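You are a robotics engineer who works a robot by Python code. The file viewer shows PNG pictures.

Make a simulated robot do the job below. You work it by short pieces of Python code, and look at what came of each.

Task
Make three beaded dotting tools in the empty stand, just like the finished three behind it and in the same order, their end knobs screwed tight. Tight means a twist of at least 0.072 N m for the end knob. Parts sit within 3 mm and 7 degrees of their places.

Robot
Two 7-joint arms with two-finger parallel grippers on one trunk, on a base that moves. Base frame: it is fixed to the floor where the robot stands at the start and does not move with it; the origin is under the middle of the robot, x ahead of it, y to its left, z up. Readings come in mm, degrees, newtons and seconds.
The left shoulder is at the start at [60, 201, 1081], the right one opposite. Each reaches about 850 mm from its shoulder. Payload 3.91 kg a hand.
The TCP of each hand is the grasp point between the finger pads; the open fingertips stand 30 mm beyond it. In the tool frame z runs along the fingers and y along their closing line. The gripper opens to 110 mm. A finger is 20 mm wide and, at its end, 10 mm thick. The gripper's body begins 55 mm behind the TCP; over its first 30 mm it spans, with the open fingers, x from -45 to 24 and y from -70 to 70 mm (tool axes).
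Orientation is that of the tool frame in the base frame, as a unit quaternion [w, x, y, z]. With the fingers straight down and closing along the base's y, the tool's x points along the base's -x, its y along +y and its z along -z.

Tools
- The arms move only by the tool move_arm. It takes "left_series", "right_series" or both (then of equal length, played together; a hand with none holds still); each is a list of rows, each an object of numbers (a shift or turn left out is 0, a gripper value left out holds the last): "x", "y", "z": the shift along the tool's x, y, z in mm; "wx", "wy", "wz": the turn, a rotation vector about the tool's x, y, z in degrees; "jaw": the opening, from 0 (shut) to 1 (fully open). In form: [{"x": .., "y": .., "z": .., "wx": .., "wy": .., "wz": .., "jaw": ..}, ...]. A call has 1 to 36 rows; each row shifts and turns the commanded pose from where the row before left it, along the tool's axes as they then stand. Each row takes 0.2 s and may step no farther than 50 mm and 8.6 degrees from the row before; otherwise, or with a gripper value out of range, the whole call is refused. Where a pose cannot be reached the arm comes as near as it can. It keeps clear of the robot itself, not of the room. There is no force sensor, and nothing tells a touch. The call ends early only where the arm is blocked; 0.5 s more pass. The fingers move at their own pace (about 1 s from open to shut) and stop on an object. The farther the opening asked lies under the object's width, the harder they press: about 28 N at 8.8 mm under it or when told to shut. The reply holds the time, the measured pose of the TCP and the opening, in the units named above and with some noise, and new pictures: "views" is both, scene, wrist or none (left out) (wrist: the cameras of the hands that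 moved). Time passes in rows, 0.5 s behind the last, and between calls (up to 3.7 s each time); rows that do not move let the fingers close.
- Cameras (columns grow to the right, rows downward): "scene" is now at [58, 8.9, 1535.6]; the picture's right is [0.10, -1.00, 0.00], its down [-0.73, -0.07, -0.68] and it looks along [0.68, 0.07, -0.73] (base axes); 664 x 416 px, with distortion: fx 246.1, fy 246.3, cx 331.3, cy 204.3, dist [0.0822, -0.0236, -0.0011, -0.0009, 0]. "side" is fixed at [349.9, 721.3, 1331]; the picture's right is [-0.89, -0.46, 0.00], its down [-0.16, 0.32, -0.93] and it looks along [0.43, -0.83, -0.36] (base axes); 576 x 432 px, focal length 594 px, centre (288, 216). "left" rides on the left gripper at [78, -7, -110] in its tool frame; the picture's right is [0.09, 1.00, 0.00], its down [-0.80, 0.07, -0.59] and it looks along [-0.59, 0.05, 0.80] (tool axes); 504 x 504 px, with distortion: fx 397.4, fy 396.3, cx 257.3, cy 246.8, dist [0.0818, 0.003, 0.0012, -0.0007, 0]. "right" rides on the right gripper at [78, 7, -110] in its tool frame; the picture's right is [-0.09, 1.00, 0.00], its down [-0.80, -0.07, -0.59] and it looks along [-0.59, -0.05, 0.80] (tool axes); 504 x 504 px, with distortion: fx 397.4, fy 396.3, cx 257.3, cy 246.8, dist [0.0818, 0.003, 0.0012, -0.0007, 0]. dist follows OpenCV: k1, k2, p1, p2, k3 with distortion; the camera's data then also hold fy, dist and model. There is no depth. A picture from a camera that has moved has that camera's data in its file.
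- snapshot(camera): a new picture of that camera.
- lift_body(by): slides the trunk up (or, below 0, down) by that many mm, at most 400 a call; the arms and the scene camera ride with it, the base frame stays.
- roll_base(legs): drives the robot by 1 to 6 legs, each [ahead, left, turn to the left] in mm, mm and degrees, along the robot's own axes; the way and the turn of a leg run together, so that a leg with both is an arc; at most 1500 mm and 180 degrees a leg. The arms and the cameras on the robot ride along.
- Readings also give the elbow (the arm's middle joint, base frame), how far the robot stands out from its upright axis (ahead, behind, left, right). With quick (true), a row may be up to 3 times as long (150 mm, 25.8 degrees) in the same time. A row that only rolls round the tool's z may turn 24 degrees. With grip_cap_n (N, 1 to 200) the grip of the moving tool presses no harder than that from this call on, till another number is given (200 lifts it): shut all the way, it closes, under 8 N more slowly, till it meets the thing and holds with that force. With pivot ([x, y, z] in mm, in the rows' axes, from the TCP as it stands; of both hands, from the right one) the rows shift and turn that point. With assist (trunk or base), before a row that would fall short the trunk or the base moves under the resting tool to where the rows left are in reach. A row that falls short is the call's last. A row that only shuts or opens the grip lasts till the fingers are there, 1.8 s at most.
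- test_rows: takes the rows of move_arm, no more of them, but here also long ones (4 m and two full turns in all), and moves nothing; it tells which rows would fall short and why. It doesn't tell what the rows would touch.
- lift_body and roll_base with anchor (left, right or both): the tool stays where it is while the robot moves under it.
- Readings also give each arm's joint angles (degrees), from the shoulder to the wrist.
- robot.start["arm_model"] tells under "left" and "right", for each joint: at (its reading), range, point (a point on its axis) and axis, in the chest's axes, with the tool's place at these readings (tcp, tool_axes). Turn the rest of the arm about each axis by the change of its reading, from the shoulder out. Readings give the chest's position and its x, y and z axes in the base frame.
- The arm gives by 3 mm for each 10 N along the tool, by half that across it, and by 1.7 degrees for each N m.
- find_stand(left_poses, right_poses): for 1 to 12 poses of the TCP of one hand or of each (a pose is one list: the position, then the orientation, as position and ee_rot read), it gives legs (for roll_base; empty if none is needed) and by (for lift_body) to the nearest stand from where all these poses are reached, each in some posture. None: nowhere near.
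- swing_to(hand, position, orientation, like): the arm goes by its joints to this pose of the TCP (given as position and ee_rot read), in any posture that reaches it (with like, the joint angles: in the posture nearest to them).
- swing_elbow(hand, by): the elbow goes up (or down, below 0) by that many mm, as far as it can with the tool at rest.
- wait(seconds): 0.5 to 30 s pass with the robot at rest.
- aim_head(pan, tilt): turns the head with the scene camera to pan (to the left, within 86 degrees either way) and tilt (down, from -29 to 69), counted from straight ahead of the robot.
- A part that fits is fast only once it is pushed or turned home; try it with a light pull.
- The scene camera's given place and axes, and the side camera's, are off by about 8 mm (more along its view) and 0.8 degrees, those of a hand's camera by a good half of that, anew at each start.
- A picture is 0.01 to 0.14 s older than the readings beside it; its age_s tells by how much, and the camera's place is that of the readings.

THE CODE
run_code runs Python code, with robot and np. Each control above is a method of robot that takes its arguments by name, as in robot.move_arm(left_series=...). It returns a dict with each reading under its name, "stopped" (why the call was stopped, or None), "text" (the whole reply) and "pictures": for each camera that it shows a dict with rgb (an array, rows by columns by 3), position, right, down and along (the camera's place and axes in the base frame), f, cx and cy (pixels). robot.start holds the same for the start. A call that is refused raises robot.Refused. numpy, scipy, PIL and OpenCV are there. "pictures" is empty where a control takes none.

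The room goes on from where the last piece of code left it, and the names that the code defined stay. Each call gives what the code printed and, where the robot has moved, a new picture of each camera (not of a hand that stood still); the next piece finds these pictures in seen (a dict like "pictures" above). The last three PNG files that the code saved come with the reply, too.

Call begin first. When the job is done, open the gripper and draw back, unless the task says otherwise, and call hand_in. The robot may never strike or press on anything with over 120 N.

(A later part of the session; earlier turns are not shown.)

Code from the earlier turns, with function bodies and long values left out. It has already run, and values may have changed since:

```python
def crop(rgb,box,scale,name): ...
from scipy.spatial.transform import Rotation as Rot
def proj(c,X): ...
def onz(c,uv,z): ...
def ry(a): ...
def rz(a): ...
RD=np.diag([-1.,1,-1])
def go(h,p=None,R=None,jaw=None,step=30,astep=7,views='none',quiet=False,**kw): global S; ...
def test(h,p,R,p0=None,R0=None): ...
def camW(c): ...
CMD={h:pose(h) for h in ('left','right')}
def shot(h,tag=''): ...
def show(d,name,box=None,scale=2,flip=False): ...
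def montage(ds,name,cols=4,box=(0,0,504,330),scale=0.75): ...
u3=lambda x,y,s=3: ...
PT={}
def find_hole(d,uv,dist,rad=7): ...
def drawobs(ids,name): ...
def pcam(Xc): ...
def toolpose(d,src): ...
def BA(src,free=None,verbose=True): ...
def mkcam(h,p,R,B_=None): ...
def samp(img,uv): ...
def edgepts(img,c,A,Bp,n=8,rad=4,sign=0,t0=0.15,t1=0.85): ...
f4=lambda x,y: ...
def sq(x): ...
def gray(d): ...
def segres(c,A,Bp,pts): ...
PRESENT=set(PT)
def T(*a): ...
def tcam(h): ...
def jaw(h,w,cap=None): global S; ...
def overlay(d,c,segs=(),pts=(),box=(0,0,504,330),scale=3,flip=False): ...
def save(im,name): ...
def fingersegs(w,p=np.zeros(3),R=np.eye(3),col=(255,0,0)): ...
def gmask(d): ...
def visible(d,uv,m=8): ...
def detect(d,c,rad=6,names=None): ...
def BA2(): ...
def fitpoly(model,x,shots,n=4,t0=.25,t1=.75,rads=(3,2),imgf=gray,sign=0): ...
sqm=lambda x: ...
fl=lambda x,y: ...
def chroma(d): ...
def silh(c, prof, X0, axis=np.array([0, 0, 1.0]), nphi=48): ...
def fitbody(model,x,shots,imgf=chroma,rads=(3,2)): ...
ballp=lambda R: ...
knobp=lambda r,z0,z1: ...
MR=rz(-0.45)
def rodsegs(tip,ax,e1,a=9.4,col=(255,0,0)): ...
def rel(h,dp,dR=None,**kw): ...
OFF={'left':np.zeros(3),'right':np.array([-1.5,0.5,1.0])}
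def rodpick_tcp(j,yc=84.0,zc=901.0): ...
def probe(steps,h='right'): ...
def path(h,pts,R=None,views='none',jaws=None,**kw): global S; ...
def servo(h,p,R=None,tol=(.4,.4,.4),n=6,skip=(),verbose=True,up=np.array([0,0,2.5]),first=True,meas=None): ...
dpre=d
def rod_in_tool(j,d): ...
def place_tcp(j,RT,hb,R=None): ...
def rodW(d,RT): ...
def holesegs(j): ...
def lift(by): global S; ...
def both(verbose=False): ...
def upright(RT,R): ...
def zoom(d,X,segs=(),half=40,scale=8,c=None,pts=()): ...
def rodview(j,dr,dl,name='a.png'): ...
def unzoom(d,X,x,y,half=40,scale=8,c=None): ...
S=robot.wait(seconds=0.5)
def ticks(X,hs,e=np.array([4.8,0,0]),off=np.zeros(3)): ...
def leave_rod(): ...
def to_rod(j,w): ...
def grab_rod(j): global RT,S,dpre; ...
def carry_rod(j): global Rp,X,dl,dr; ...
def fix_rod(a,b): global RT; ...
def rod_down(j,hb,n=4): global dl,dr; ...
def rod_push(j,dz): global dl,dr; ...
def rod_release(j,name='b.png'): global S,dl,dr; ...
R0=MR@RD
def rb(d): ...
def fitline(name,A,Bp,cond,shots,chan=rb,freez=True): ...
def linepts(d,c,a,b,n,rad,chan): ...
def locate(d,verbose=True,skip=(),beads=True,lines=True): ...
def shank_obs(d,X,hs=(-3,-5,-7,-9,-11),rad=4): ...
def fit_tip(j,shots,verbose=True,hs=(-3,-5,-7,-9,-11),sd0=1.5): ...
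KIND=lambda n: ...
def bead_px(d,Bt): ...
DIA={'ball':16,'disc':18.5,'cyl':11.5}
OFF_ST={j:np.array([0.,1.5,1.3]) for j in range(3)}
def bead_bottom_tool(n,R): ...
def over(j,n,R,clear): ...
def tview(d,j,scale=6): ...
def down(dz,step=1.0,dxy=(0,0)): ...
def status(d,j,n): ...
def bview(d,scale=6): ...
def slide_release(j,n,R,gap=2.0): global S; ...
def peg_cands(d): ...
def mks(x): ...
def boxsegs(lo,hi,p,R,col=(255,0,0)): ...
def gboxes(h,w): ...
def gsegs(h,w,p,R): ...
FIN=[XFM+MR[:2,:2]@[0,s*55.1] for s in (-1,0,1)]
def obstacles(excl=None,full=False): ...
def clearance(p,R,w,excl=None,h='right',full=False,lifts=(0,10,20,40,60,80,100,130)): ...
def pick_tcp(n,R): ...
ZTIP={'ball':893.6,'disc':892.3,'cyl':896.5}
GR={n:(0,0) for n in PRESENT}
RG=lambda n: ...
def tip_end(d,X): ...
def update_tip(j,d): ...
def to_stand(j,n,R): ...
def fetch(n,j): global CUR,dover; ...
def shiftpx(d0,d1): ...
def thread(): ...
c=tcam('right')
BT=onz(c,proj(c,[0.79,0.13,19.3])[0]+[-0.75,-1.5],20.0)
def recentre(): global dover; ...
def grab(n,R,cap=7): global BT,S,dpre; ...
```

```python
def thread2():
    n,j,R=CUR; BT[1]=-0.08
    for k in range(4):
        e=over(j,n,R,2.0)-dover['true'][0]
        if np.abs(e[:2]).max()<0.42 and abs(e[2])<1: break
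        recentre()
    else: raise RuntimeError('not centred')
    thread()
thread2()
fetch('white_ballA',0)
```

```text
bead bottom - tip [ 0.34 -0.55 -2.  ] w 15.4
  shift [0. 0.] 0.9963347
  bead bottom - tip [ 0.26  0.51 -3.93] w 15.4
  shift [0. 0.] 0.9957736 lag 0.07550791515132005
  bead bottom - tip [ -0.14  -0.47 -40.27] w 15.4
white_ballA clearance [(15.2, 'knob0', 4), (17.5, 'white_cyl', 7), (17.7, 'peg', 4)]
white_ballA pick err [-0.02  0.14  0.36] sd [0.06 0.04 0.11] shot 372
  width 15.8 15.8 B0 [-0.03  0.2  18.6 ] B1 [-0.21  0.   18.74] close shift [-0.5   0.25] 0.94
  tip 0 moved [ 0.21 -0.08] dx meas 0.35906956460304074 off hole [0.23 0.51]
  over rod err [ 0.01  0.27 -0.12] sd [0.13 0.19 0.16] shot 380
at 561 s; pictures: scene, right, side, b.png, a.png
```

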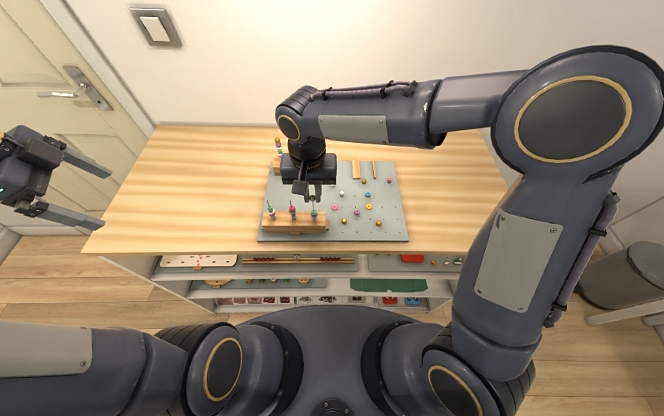

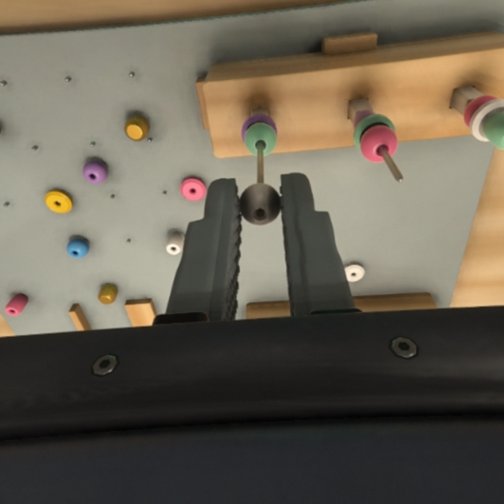

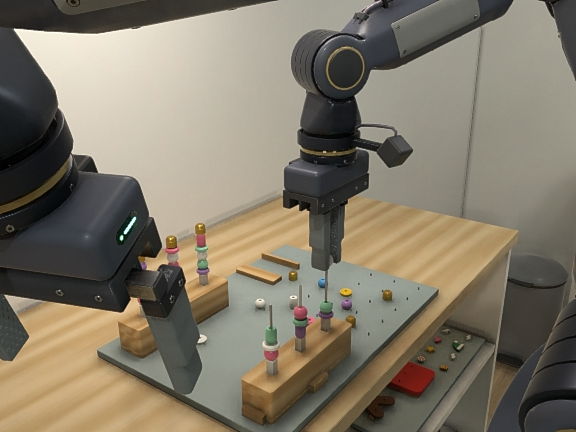

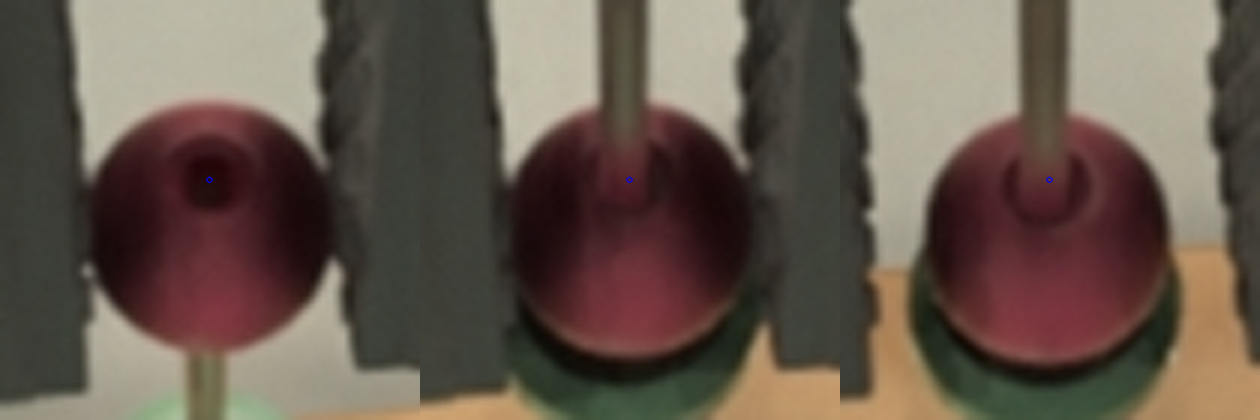

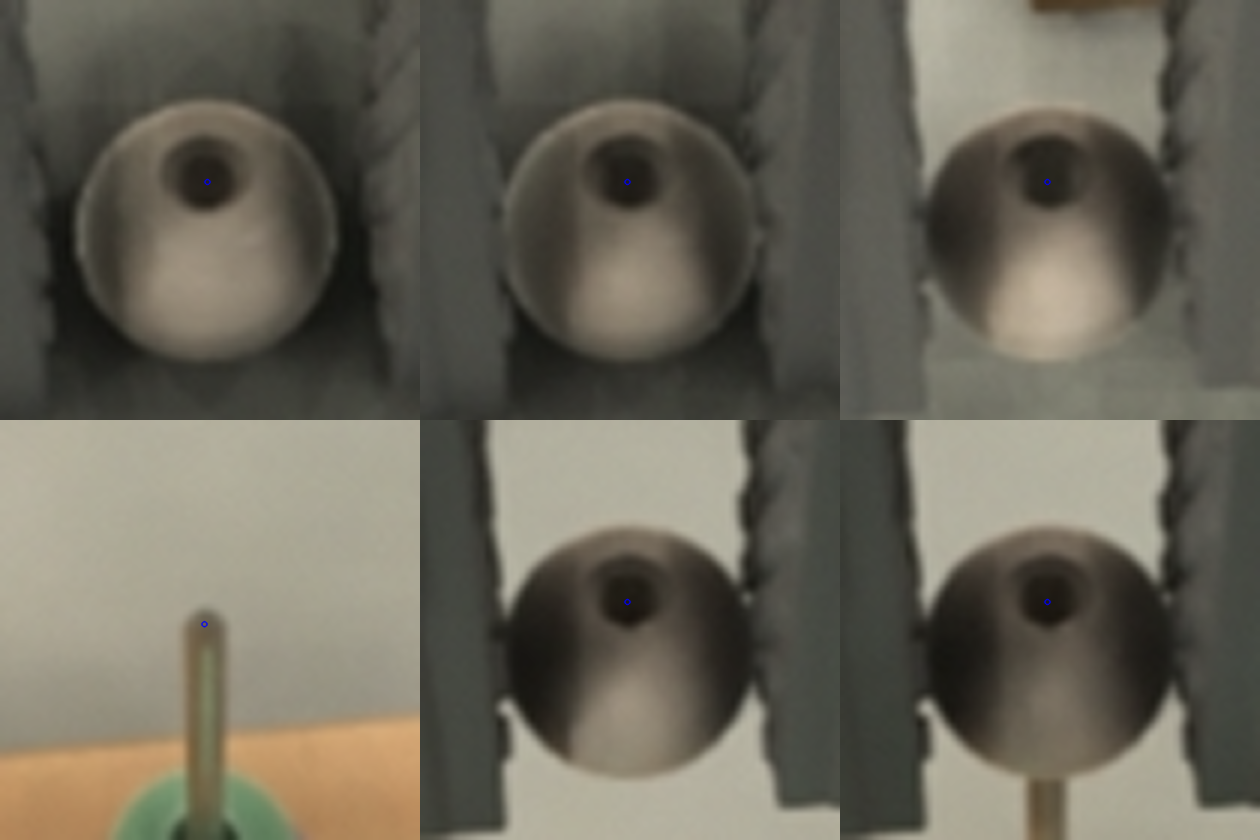

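```python
thread2()
fetch('white_discB',2)
```

```text
bead bottom - tip [ 0.26 -0.03 -2.47] w 15.8
  shift [0. 0.] 0.99206203
  bead bottom - tip [ 0.46 -0.26 -4.84] w 15.8
  shift [0. 0.] 0.9970528 lag 0.040200966661359416
  bead bottom - tip [ -0.04  -1.42 -44.16] w 15.8
white_discB clearance [(12.6, 'fin0', 0), (12.6, 'fin1', 0), (12.6, 'fin2', 0)]
white_discB pick err [-0.59 -0.08  0.25] sd [0.16 0.08 0.18] shot 400
  width 18.2 18.2 B0 [-0.06  0.11 25.77] B1 [ 0.13  0.13 26.01] close shift [ 0.   -0.75] 0.88
  tip 2 moved [-0.12 -0.25] dx meas -0.1739947562315459 off hole [-0.09  0.21]
  over rod err [-0.28 -0.05 -0.51] sd [0.15 0.2  0.21] shot 407
at 596 s; pictures: scene, right, side, b.png, a.png
```

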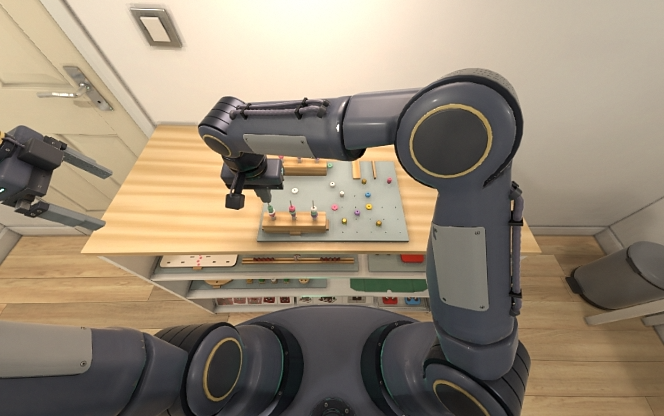

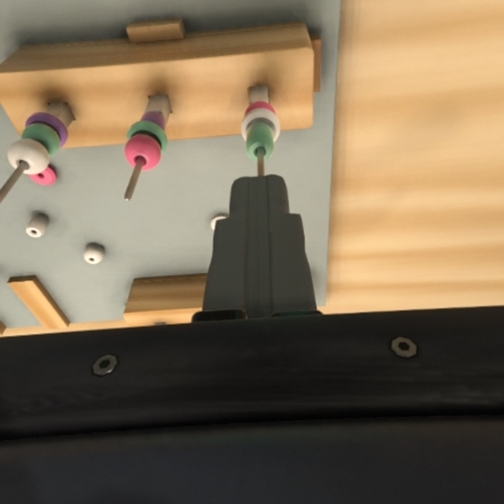

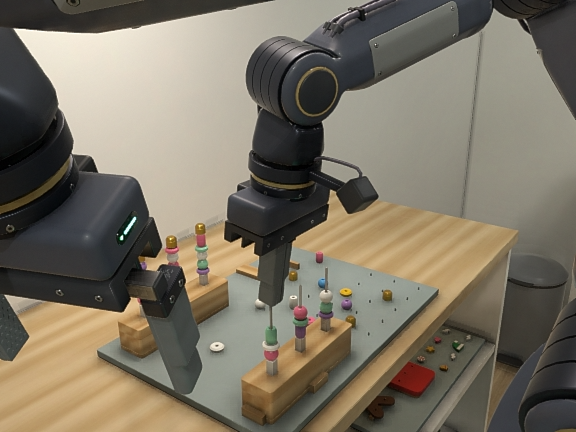

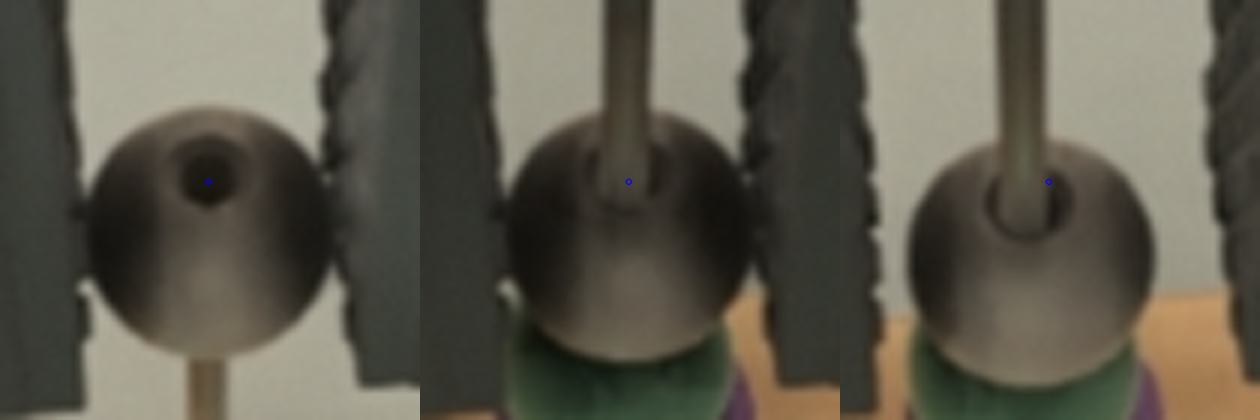

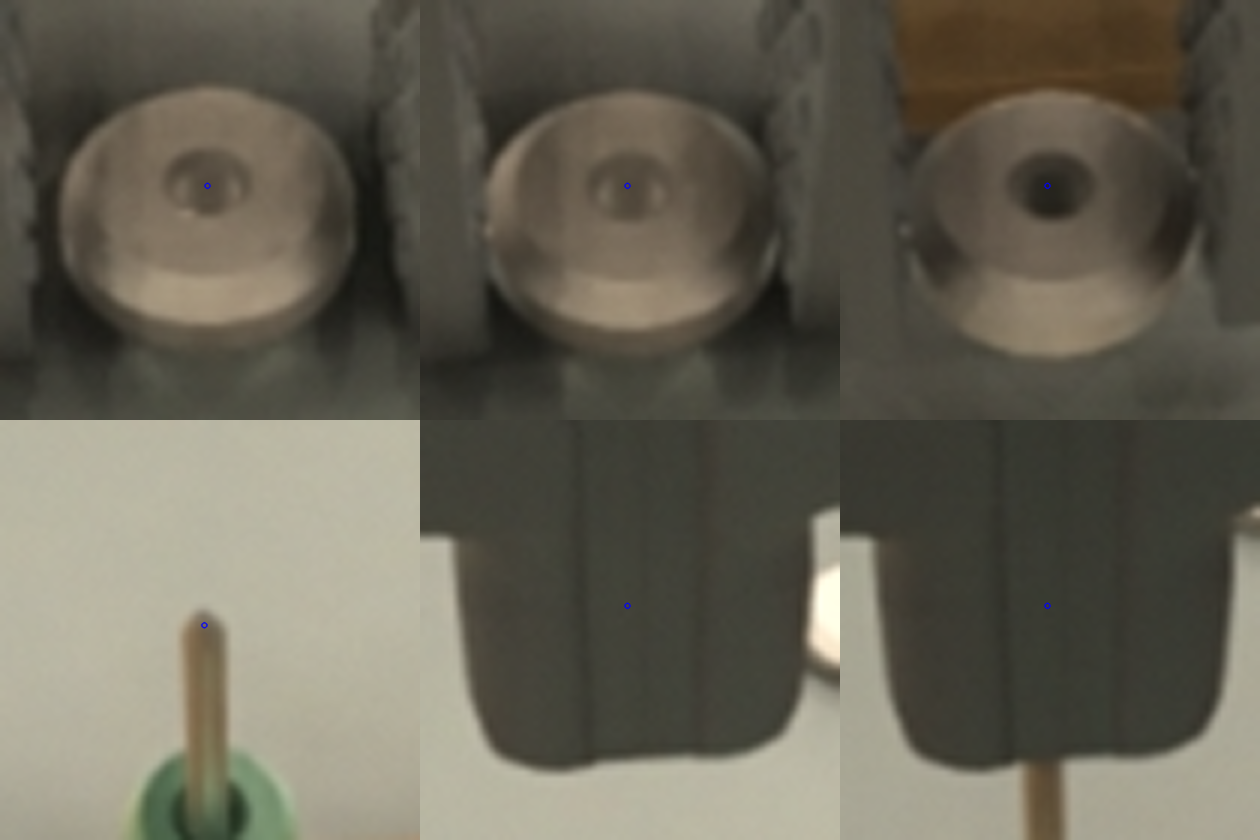

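```python
q=CMD['right'][0]; go('right',[q[0],q[1],1075],quiet=True)
go('right',[640,290,1075],R0,jaw=40/110,quiet=True)
d=shot('right'); locate(d); show(d,'a.png',(0,0,504,330),3); dA=d
ds=shot('side'); crop(ds['rgb'],(90,200,450,432),4,'b.png')
```

```text
loc 408 right n 3 [10, 1, 10, 5] x [0.15 0.41 0.16 0.06 0.04 0.02] sd [0.13 0.2  0.17] rms 0.66 true-cmd [ 2.89 -2.64 -6.24]
at 598 s; pictures: scene, right, side, a.png, b.png
```

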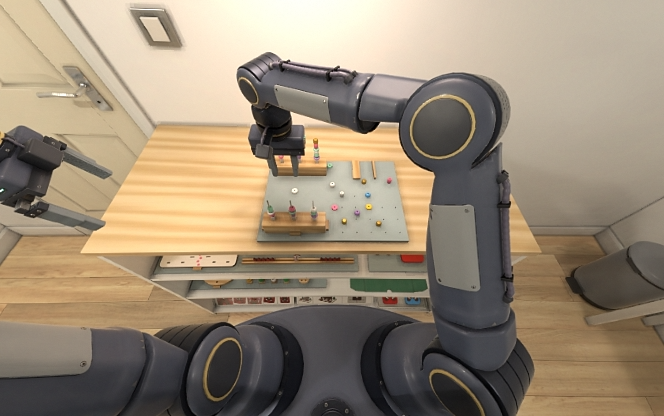

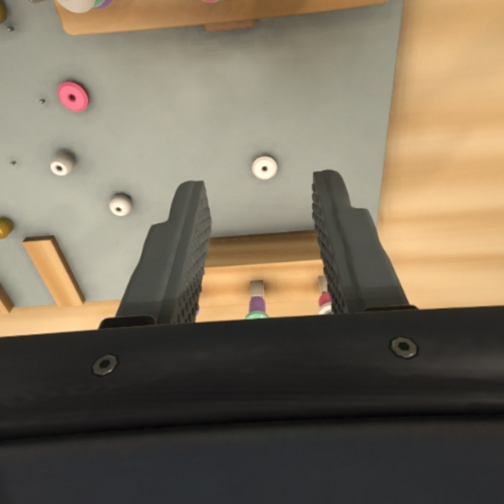

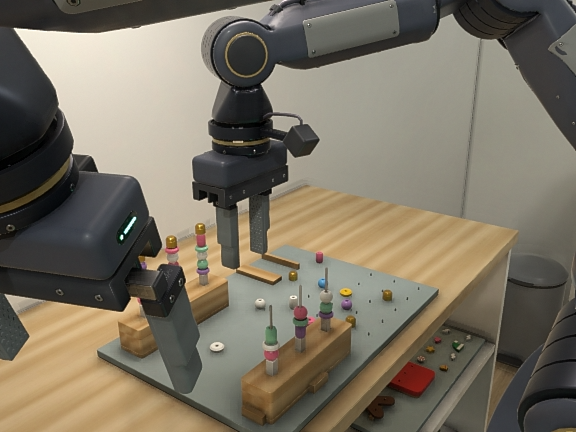

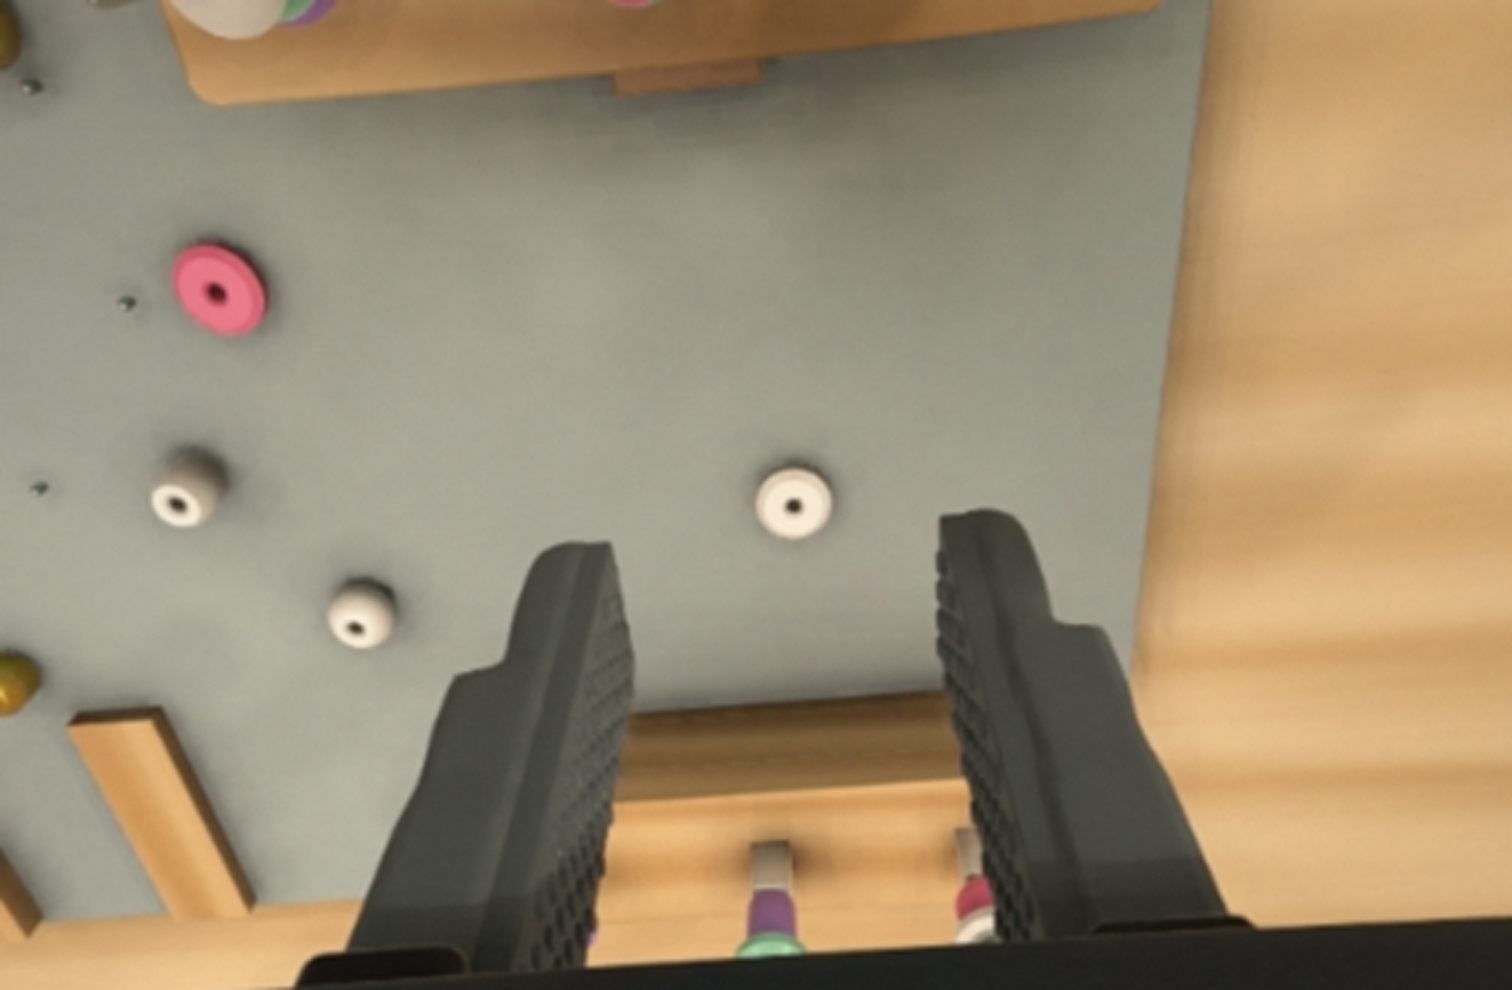

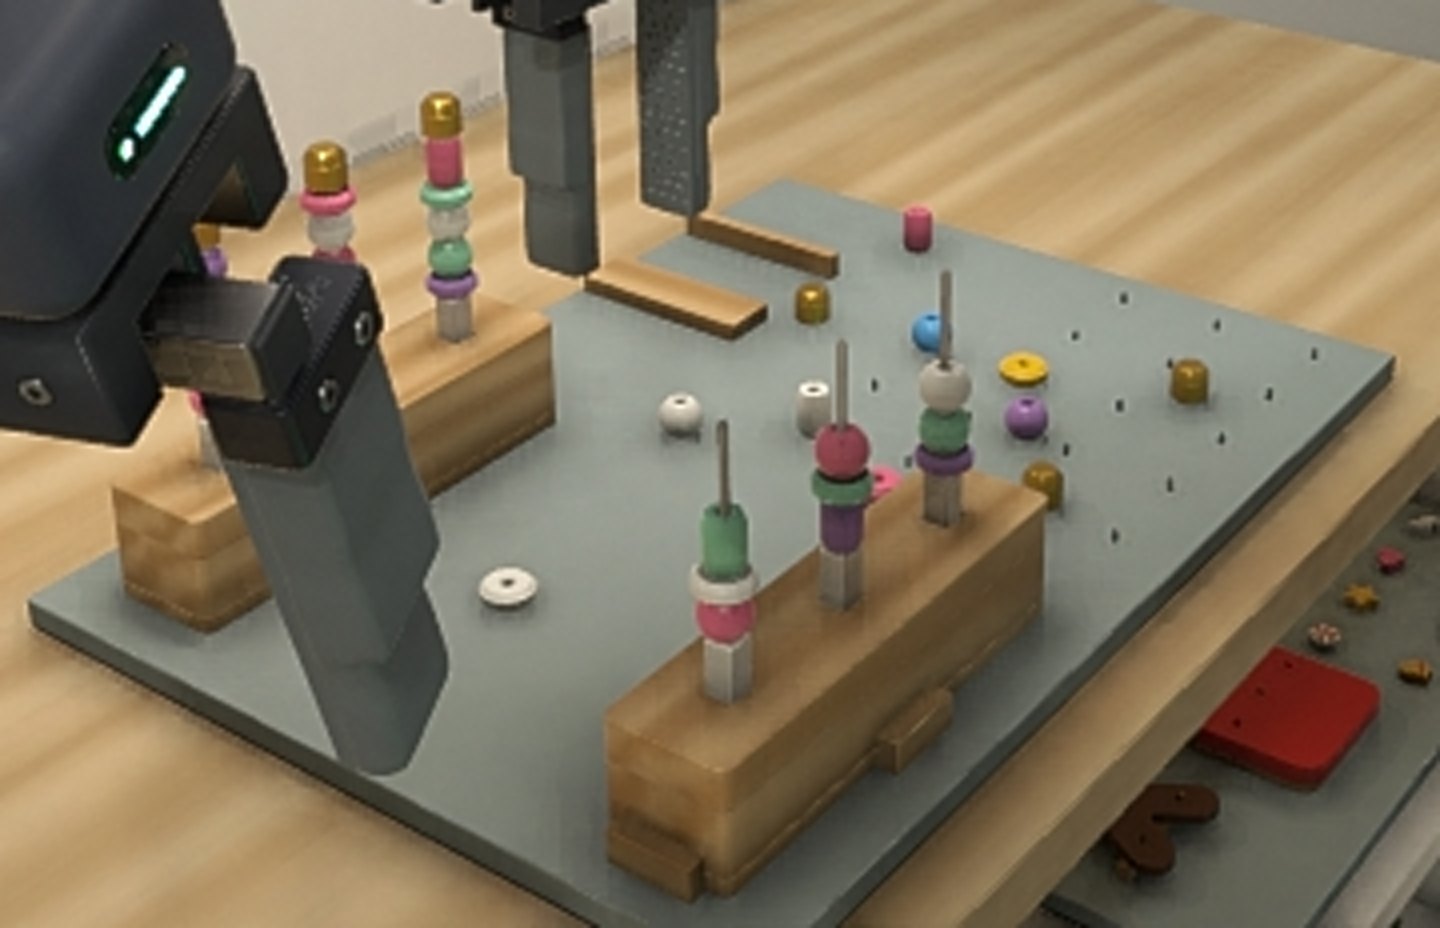

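```python
def resync(d):
    off=CMD['right'][0]-d['true'][0]
    CMD['right']=(d['true'][0].copy(),CMD['right'][1]); OFF['right']=np.zeros(3)
    for j in OFF_ST: OFF_ST[j]=np.zeros(3)
resync(dA); print('rot',np.degrees(Rot.from_matrix(dA['true'][1]@CMD['right'][1].T).as_rotvec()))
def remap(n,d,uv,z=897.6):
    X=onz(d['c'],uv,z); f=find_hole(d,uv,(X-d['c']['position'])@d['c']['along'],rad=5)
    PT[n]=onz(d['c'],f,z); print(n,PT[n])
n='white_discB'; remap(n,dA,u3(794,506)); GR[n]=(0,0); R=RG(n); p=pick_tcp(n,R)
print(clearance(p,R,23,n))
go('right',[p[0],p[1],1075],R,jaw=23/110,quiet=True)
go('right',p+[0,0,60],quiet=True); d=shot('right'); locate(d); remap(n,d,proj(d['c'],PT[n])[0]); PRESENT.add(n)
p=pick_tcp(n,R)
d=servo('right',p+[0,0,12],R,tol=1.0)
t=p+OFF['right']
for dz in (2,1,0,-1,-2,-3):
    path('right',[t+[0,0,dz+1.5],t+[0,0,dz],t+[0,0,dz]]); d=shot('right'); locate(d,verbose=False); print(dz,'tip z',d['true'][0][2]-30,d['true'][0]-p,d['sd'][2])
path('right',[t+[0,0,4]]*2)
```

```text
rot [-0.03 -0.09 -0.09]
white_discB [698.45 286.26 897.6 ]
[(21.4, 'rod1', 3), (28.0, 'rod2', 3), (32.0, 'fin0', 0)]
loc 410 right n 1 [9] x [ 0.02  1.09 -0.53  0.03 -0.    0.01] sd [0.18 0.15 0.13] rms 0.18 true-cmd [ 0.8   0.37 -0.63]
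white_discB [698.06 286.09 897.6 ]
 servo 411 err [ 0.17 -0.58  0.61] rot [-0.18  0.1  -0.01] sd [0.14 0.09 0.19]
2 tip z 894.3699963616064 [0.57 0.65 2.07] 0.18726173297950366
1 tip z 893.5648043675445 [0.6  0.65 1.26] 0.18397784981928442
0 tip z 892.8217480677458 [0.49 0.51 0.52] 0.18752014197331096
-1 tip z 892.0194650639199 [ 0.42 -0.24 -0.28] 0.18789597590837556
-2 tip z 891.9331212345878 [ 0.43 -0.34 -0.37] 0.18714226069801368
-3 tip z 891.8938240079542 [ 0.41 -0.34 -0.41] 0.18706160986606227
at 606 s; pictures: scene, right, side
```

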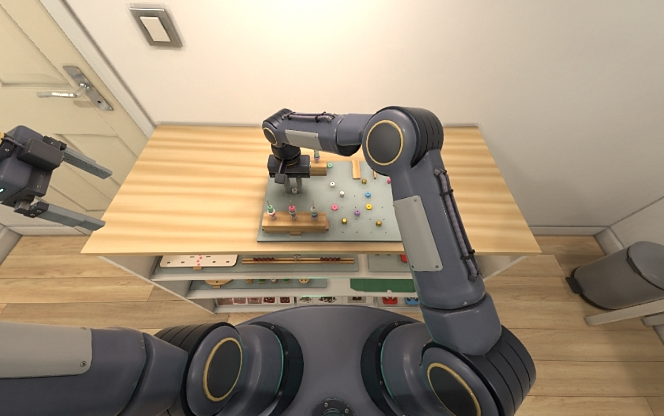

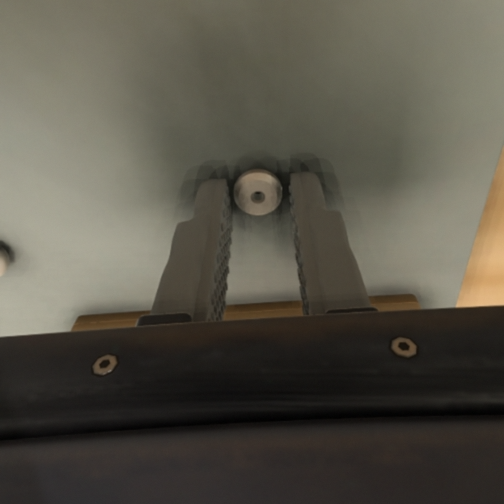

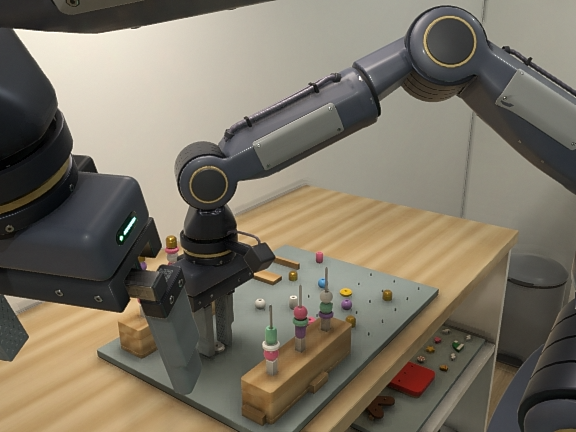

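```python
ZMAT=891.9; ZTIP['disc']=892.0
HGT={'ball':14.6,'disc':6.7,'cyl':18.0}
def grab(n,R,cap=7,lift=True):
    global S,BT,dpre,WG
    p=pick_tcp(n,R); t=p+OFF['right']; disc=KIND(n)=='disc'
    path('right',[t+[0,0,k] for k in (8,5,3,1.0,1.0)])
    yax=np.abs(R[:,1]); tol=np.where(yax>.6,0.35,0.8); tol[2]=0.22 if disc else 0.7
    offs=[]
    for k in range(16):
        d=shot('right'); pt,Rt=locate(d,verbose=False); e=p-pt
        if np.all(np.abs(e[:2])<tol[:2]) and (e[2]>-tol[2] and (disc or e[2]<tol[2])): break
        offs.append(CMD['right'][0]-pt); o=np.mean(offs[-4:],0)
        if disc: o[2]=max(o[2],offs[0][2]-0.6)-0.2
        t=p+o; path('right',[t+[0,0,2],t+[0,0,2],t,t])
    else: raise RuntimeError('no pick pose %s'%e)
    dpre=d; print(n,'pick err',e,'sd',d['sd'][:3],'tries',k)
    B0=Rt.T@(PT[n]-pt)
    jaw('right',0,cap=cap); S=robot.wait(seconds=0.7); d0=shot('right'); w0=S['right_width']
    PRESENT.discard(n); p0,R0_=locate(d0,verbose=False)
    BT=B0; sh,cc=shiftpx(d,d0)
    c=tcam('right'); zt=(R0_.T@(PT[n]-p0))[2]; zt=0.5*(zt+B0[2])
    B1=onz(c,proj(c,B0)[0]+(sh if cc>0.6 else 0),zt); BT=np.array([B1[0],-0.08,B1[2]])
    q=CMD['right'][0]
    path('right',[q+[0,0,k] for k in ((1.5,3,5,8,12,18) if lift else (1,2,2))]); S=robot.wait(seconds=1.5); d1=shot('right'); WG=S['right_width']
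    print('  width',w0,WG,'B0',B0,'B1',B1,'close shift',sh,'%.2f'%cc)
    if abs(WG-DIA[KIND(n)])>1.7 or abs(WG-w0)>0.5: 
        save(np.hstack([bview(x) for x in (d,d0,d1)]),'a.png'); raise RuntimeError('grip width')
    return [bview(x) for x in (d,d0,d1)]
def held():
    if abs(S['right_width']-WG)>0.6: raise RuntimeError('grip changed %s'%S['right_width'])
def to_stand(j,n,R):
    p=CMD['right'][0]
    go('right',[p[0],p[1],1073],None,quiet=True,step=18); held()
    t=over(j,n,R,14)+[17,0,0]
    go('right',np.r_[t[:2]+[25,0],1074],R,quiet=True,step=20); held()
    path('right',[t+OFF['right']]*2)
    d=shot('right'); locate(d,verbose=False); update_tip(j,d); resync(d); held()
    t=over(j,n,R,2.0); path('right',[t+[0,0,k] for k in (12,6,3,1,1)])
    d2=servo('right',t,tol=(.35,.35,.8),first=False,up=np.array([0,0,1.5]),n=12,verbose=False); held()
    print('  over rod err',t-d2['true'][0],'sd',d2['sd'][:3],'shot',d2['i'])
    return d,d2
def carry(n,j,ims):
    global CUR,dover
    Rs=MR@ry(GR[n][1])@RD; CUR=(n,j,Rs)
    d,dover=to_stand(j,n,Rs)
    save(np.vstack([np.hstack(ims),np.hstack([tview(d,j),bview(d),bview(dover)])]),'a.png')
def approach(n,hover=None):
    R=RG(n); p=pick_tcp(n,R); w=DIA[KIND(n)]+4.5
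    print(n,'clearance',clearance(p,R,w,n))
    q=CMD['right'][0]; go('right',[q[0],q[1],max(q[2],1073)],quiet=True)
    go('right',[p[0],p[1],1075],R,jaw=w/110,quiet=True,step=35)
    d=shot('right'); locate(d,verbose=False); resync(d)
    go('right',p+[0,0,hover or 45],quiet=True)
    return servo('right',p+[0,0,hover or HGT[KIND(n)]+5],R,tol=1.0,verbose=False)
def fetch(n,j):
    approach(n); carry(n,j,grab(n,RG(n)))
n='white_discB'
carry(n,2,grab(n,RG(n)))
```

```text
white_discB pick err [0.01 0.28 0.16] sd [0.14 0.08 0.19] tries 7
  width 18.5 18.5 B0 [-0.01  0.39 24.54] B1 [ 0.04  0.01 24.71] close shift [-1.   -0.25] 0.97
  tip 2 moved [0.08 0.26] dx meas 0.07689035056688276 off hole [-0.01  0.47]
  over rod err [-0.13 -0.11  0.35] sd [0.17 0.19 0.21] shot 431
at 626 s; pictures: scene, right, side, a.png
```

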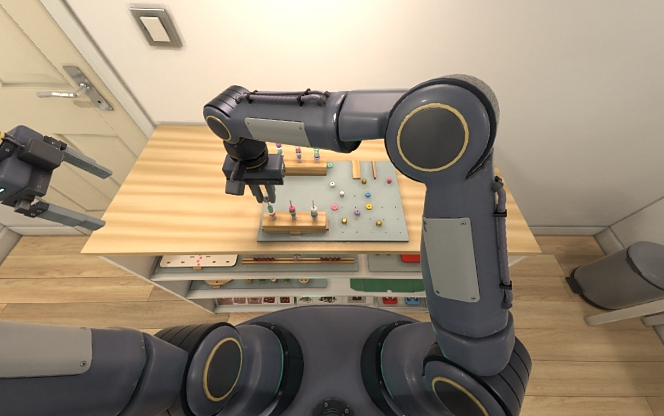

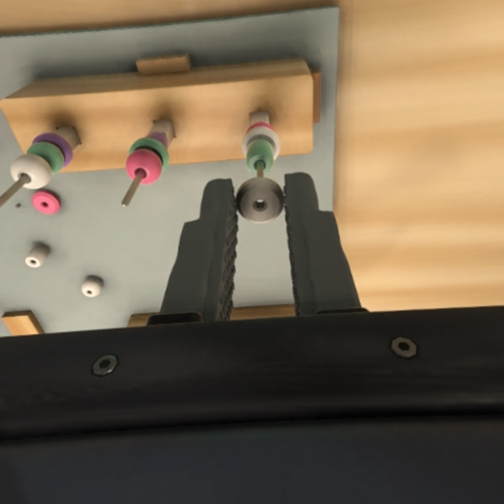

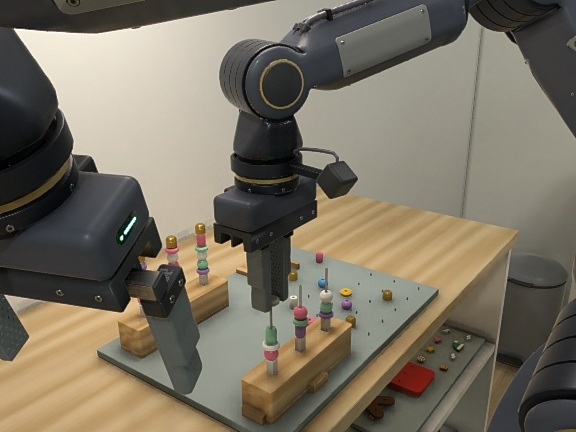

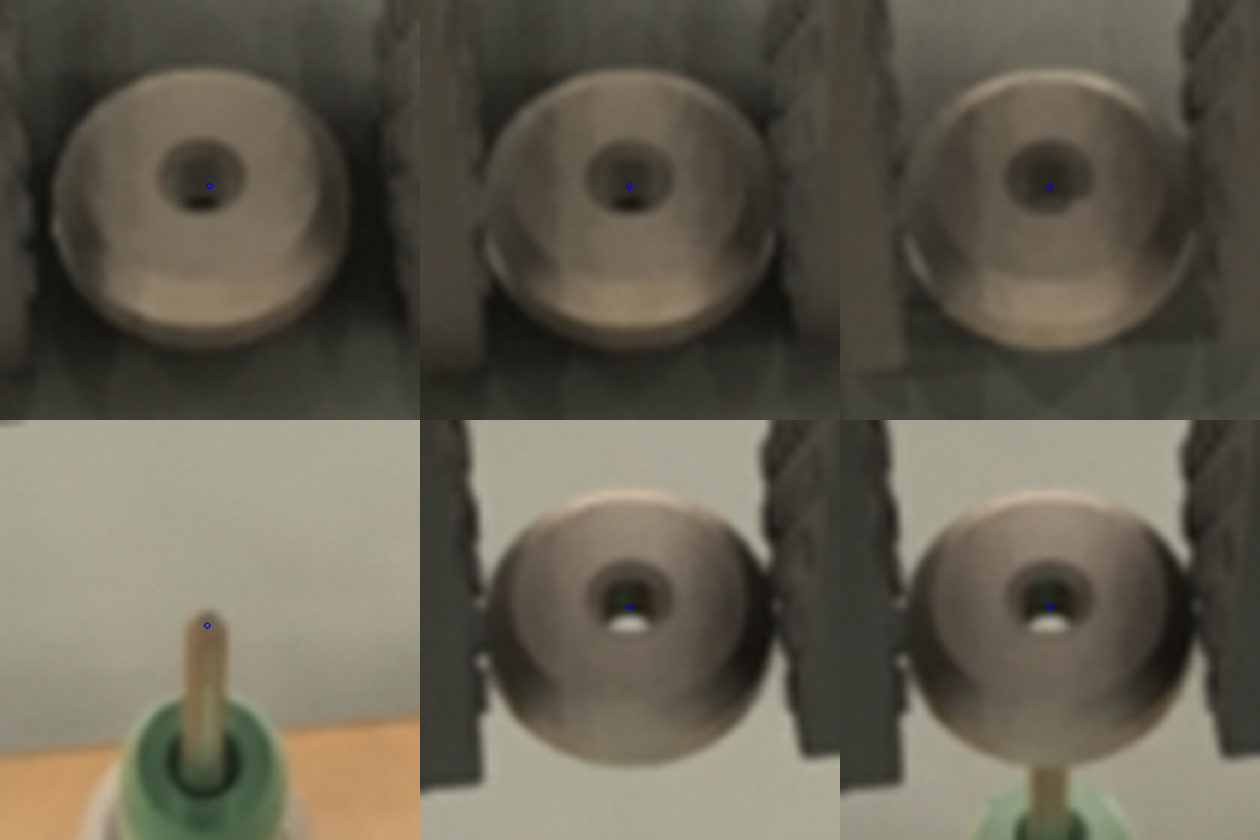

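```python
thread2()
fetch('white_ballB',1)
```

```text
bead bottom - tip [-0.57  0.48 -1.74] w 18.5
  shift [ 0.25 -0.25] 0.87111384
  bead bottom - tip [ 0.3   0.28 -4.28] w 18.5
  shift [0.  0.5] 0.85149795 lag 1.0662059849164507
  bead bottom - tip [  0.49   0.15 -24.84] w 18.5
white_ballB clearance [(10.4, 'fin0', 0), (24.8, 'white_cyl', 5), (29.7, 'fin1', 0)]
white_ballB pick err [-0.28 -0.05  0.26] sd [0.11 0.07 0.24] tries 2
  width 15.8 15.8 B0 [ 0.25 -0.02 18.73] B1 [-0.54  0.3  19.43] close shift [1.   0.75] 0.87
  tip 1 moved [-0.01  0.01] dx meas -0.013425368193408707 off hole [0.02 0.21]
  over rod err [-0.08 -0.27 -0.62] sd [0.15 0.15 0.13] shot 447
at 656 s; pictures: scene, right, side, b.png, a.png
```

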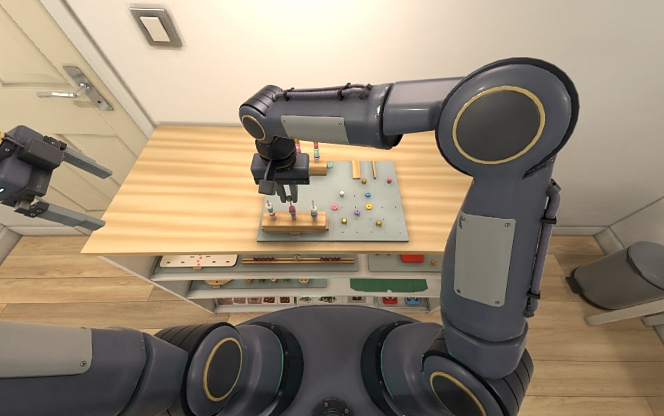

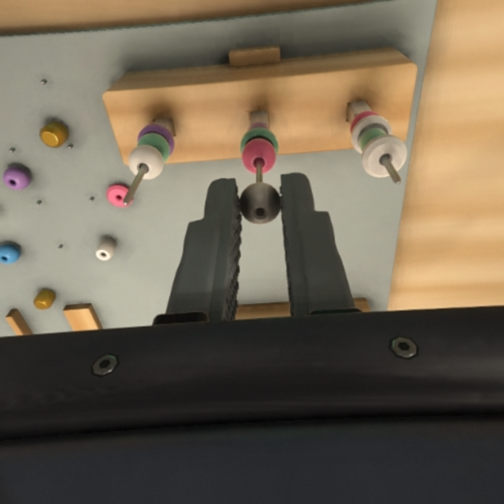

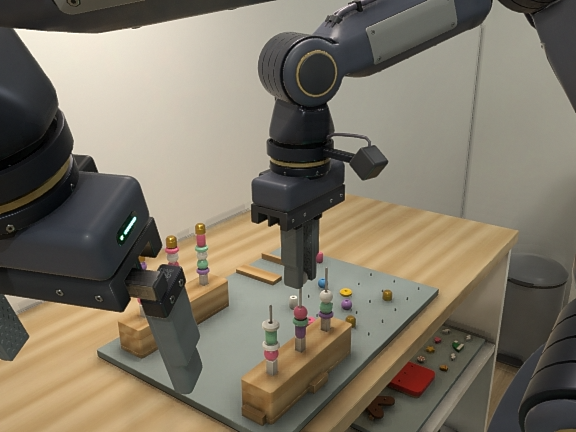

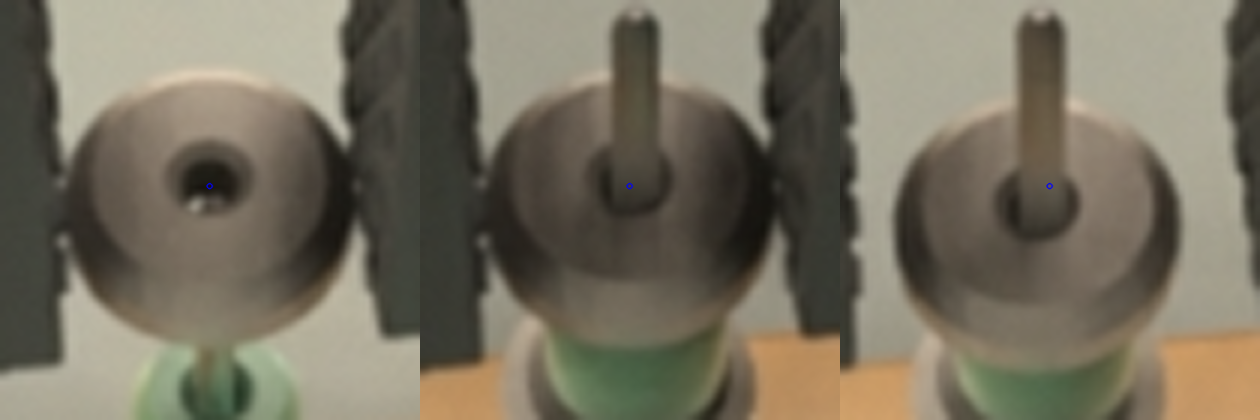

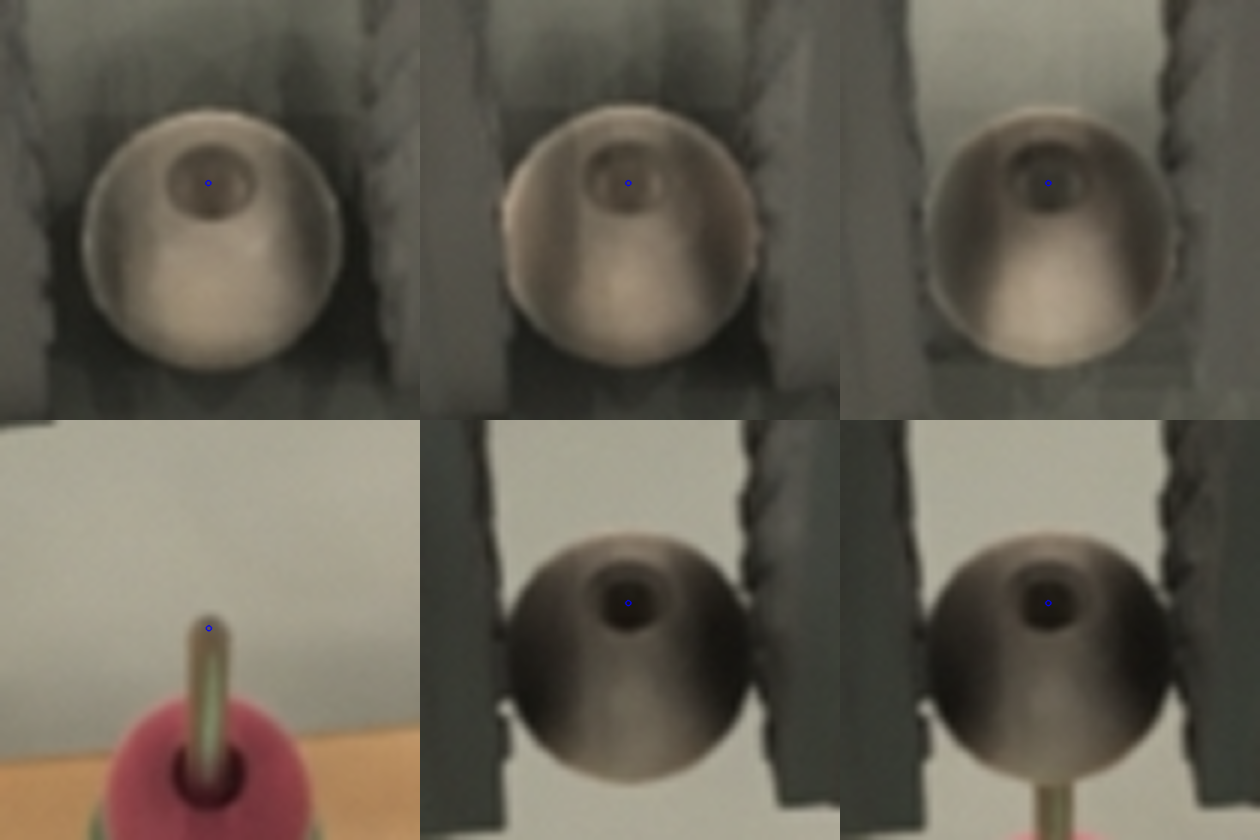

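```python
BT=onz(tcam('right'),proj(tcam('right'),BT)[0],19.05)
thread2()
SHIFT={}
def pick_tcp(n,R):
    tilt=abs(R[2,0]); sx=SHIFT.get(n,0); z=ZTIP[KIND(n)]
    c=np.r_[PT[n][:2],0]-sx*R[:,0]; c[2]=max(z,892.0+10*tilt)
    return c-30*R[:,2]
n='green_discB'
for g,sx in [((-90,3),3),((-90,5),3),((-90,2),5),((-95,3),3),((-90,8),2),((-90,4),4)]:
    GR[n]=g;SHIFT[n]=sx; print(g,sx,clearance(pick_tcp(n,RG(n)),RG(n),23,n))
n='pink_disc'
for g,sx in [((0,0),0),((-30,0),0),((-45,0),0),((-60,0),0),((50,0),0),((60,0),0),((90,0),4),((70,0),4),((-90,0),0)]:
    GR[n]=g;SHIFT[n]=sx; print(g,sx,clearance(pick_tcp(n,RG(n)),RG(n),22,n,full=True))
```

```text
bead bottom - tip [-0.24  0.29 -2.67] w 15.8
  shift [0. 0.] 0.99756324
  bead bottom - tip [-0.7   1.3  -3.85] w 15.8
  shift [0. 0.] 0.9981754 lag 0.153509627776657
  bead bottom - tip [ -0.01   0.88 -24.63] w 15.8
(-90, 3) 3 [(1.4, 'fin1', 3), (2.8, 'fstand', 5), (5.0, 'fin0', 1)]
(-90, 5) 3 [(3.4, 'fstand', 4), (5.9, 'fin1', 3), (9.1, 'fin0', 1)]
(-90, 2) 5 [(0.7, 'fin1', 3), (4.3, 'fstand', 5), (5.0, 'fin0', 1)]
(-95, 3) 3 [(0.5, 'fstand', 5), (3.2, 'fin0', 1), (8.5, 'fin1', 3)]
(-90, 8) 2 [(2.5, 'fstand', 4), (11.1, 'fin0', 3), (12.9, 'fin1', 3)]
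(-90, 4) 4 [(4.3, 'fstand', 5), (4.6, 'fin1', 3), (8.0, 'fin0', 1)]
(0, 0) 0 [(1.1, 'peg', 4), (16.7, 'stack0', 1), (23.7, 'rod0', 1)]
(-30, 0) 0 [(2.0, 'peg', 4), (2.8, 'rod0', 3), (6.3, 'stack0', 3)]
(-45, 0) 0 [(2.9, 'rod0', 3), (6.3, 'stack0', 3), (6.6, 'peg', 4)]
(-60, 0) 0 [(9.9, 'peg', 4), (12.2, 'stack0', 3), (13.0, 'rod0', 3)]
(50, 0) 0 [(3.3, 'stack0', 0), (5.5, 'peg', 4), (10.2, 'rod0', 0)]
(60, 0) 0 [(1.4, 'stack0', 0), (8.0, 'peg', 4), (8.4, 'rod0', 0)]
(90, 0) 4 [(0.0, 'stack0', 0), (3.8, 'rod0', 0), (14.6, 'stand', 7)]
(70, 0) 4 [(0.0, 'stack0', 0), (4.1, 'rod0', 0), (14.1, 'peg', 4)]
(-90, 0) 0 [(10.8, 'stack0', 1), (14.9, 'peg', 6), (17.3, 'stand', 5)]
at 663 s; pictures: scene, right, side, b.png
```

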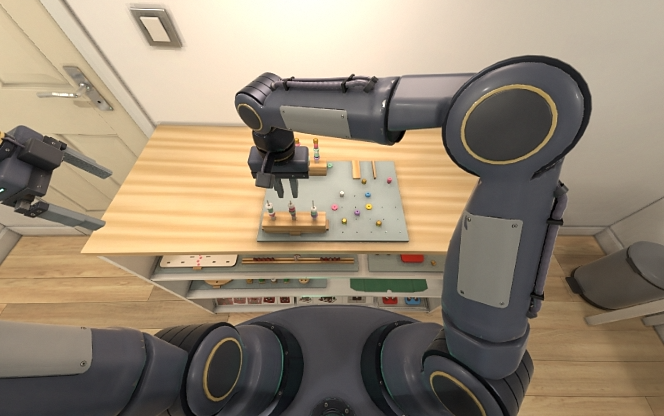

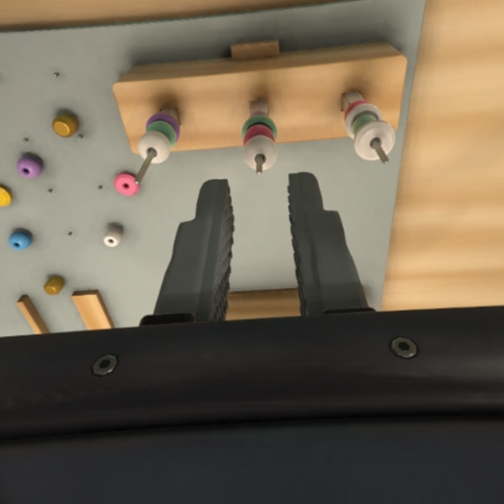

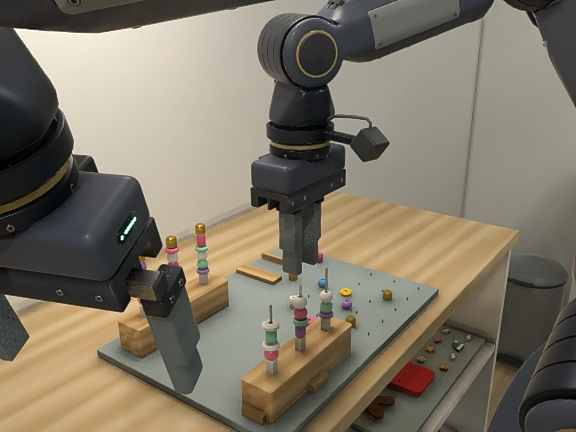

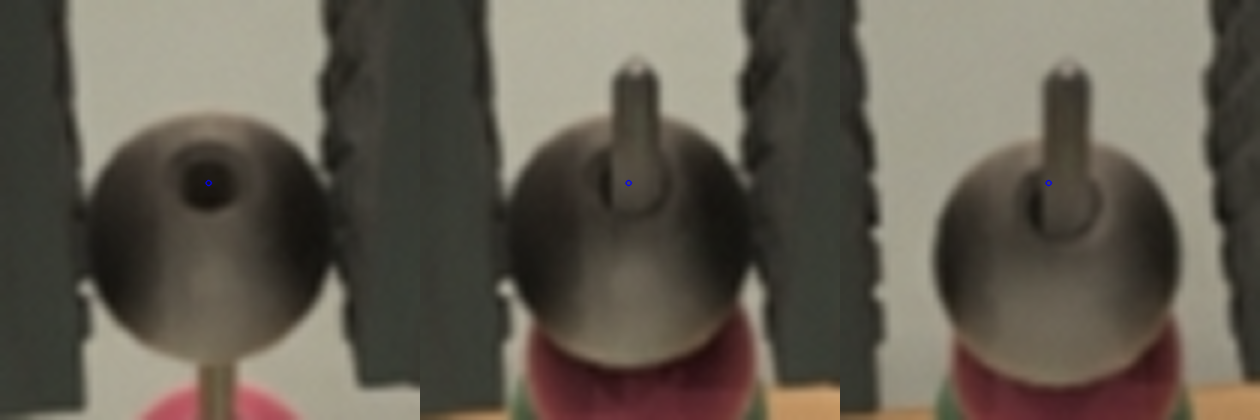

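```python
GR['pink_disc']=(-90,0); SHIFT['pink_disc']=0
n='green_discB'; GR[n]=(-90,4); SHIFT[n]=4; R=RG(n); p=pick_tcp(n,R)
go('right',[700,150,1078],rz(-45)@R0,jaw=23/110,quiet=True)
go('right',[790,135,1070],R,quiet=True)
d=shot('right'); locate(d); resync(d); d1=d
go('right',p+[0,-32,60],quiet=True)
d=servo('right',p+[0,-32,12],R,tol=1.0)
sg=[(np.r_[f,934],np.r_[f,1031]) for f in FIN]+[(np.array([763,186.5,z]),np.array([807.5,186.5,z])) for z in (892,933.6)]
save(overlay(d1,d1['c'],sg,pts=[PT[n]],scale=2.5),'a.png');save(overlay(d,d['c'],sg,pts=[PT[n]],scale=2.5),'b.png')
```

```text
loc 453 right n 6 [14, 7] x [ 0.86 -0.23  0.51 -0.02  0.02  0.07] sd [0.18 0.16 0.18] rms 0.51 true-cmd [-1.17  0.38  1.45]
 servo 454 err [-0.12  1.27  1.15] rot [-0.19 -0.11 -0.02] sd [0.08 0.11 0.42]
 servo 455 err [-0.15 -0.32  0.43] rot [-0.28 -0.09  0.07] sd [0.08 0.12 0.42]
at 671 s; pictures: scene, right, side, a.png, b.png
```

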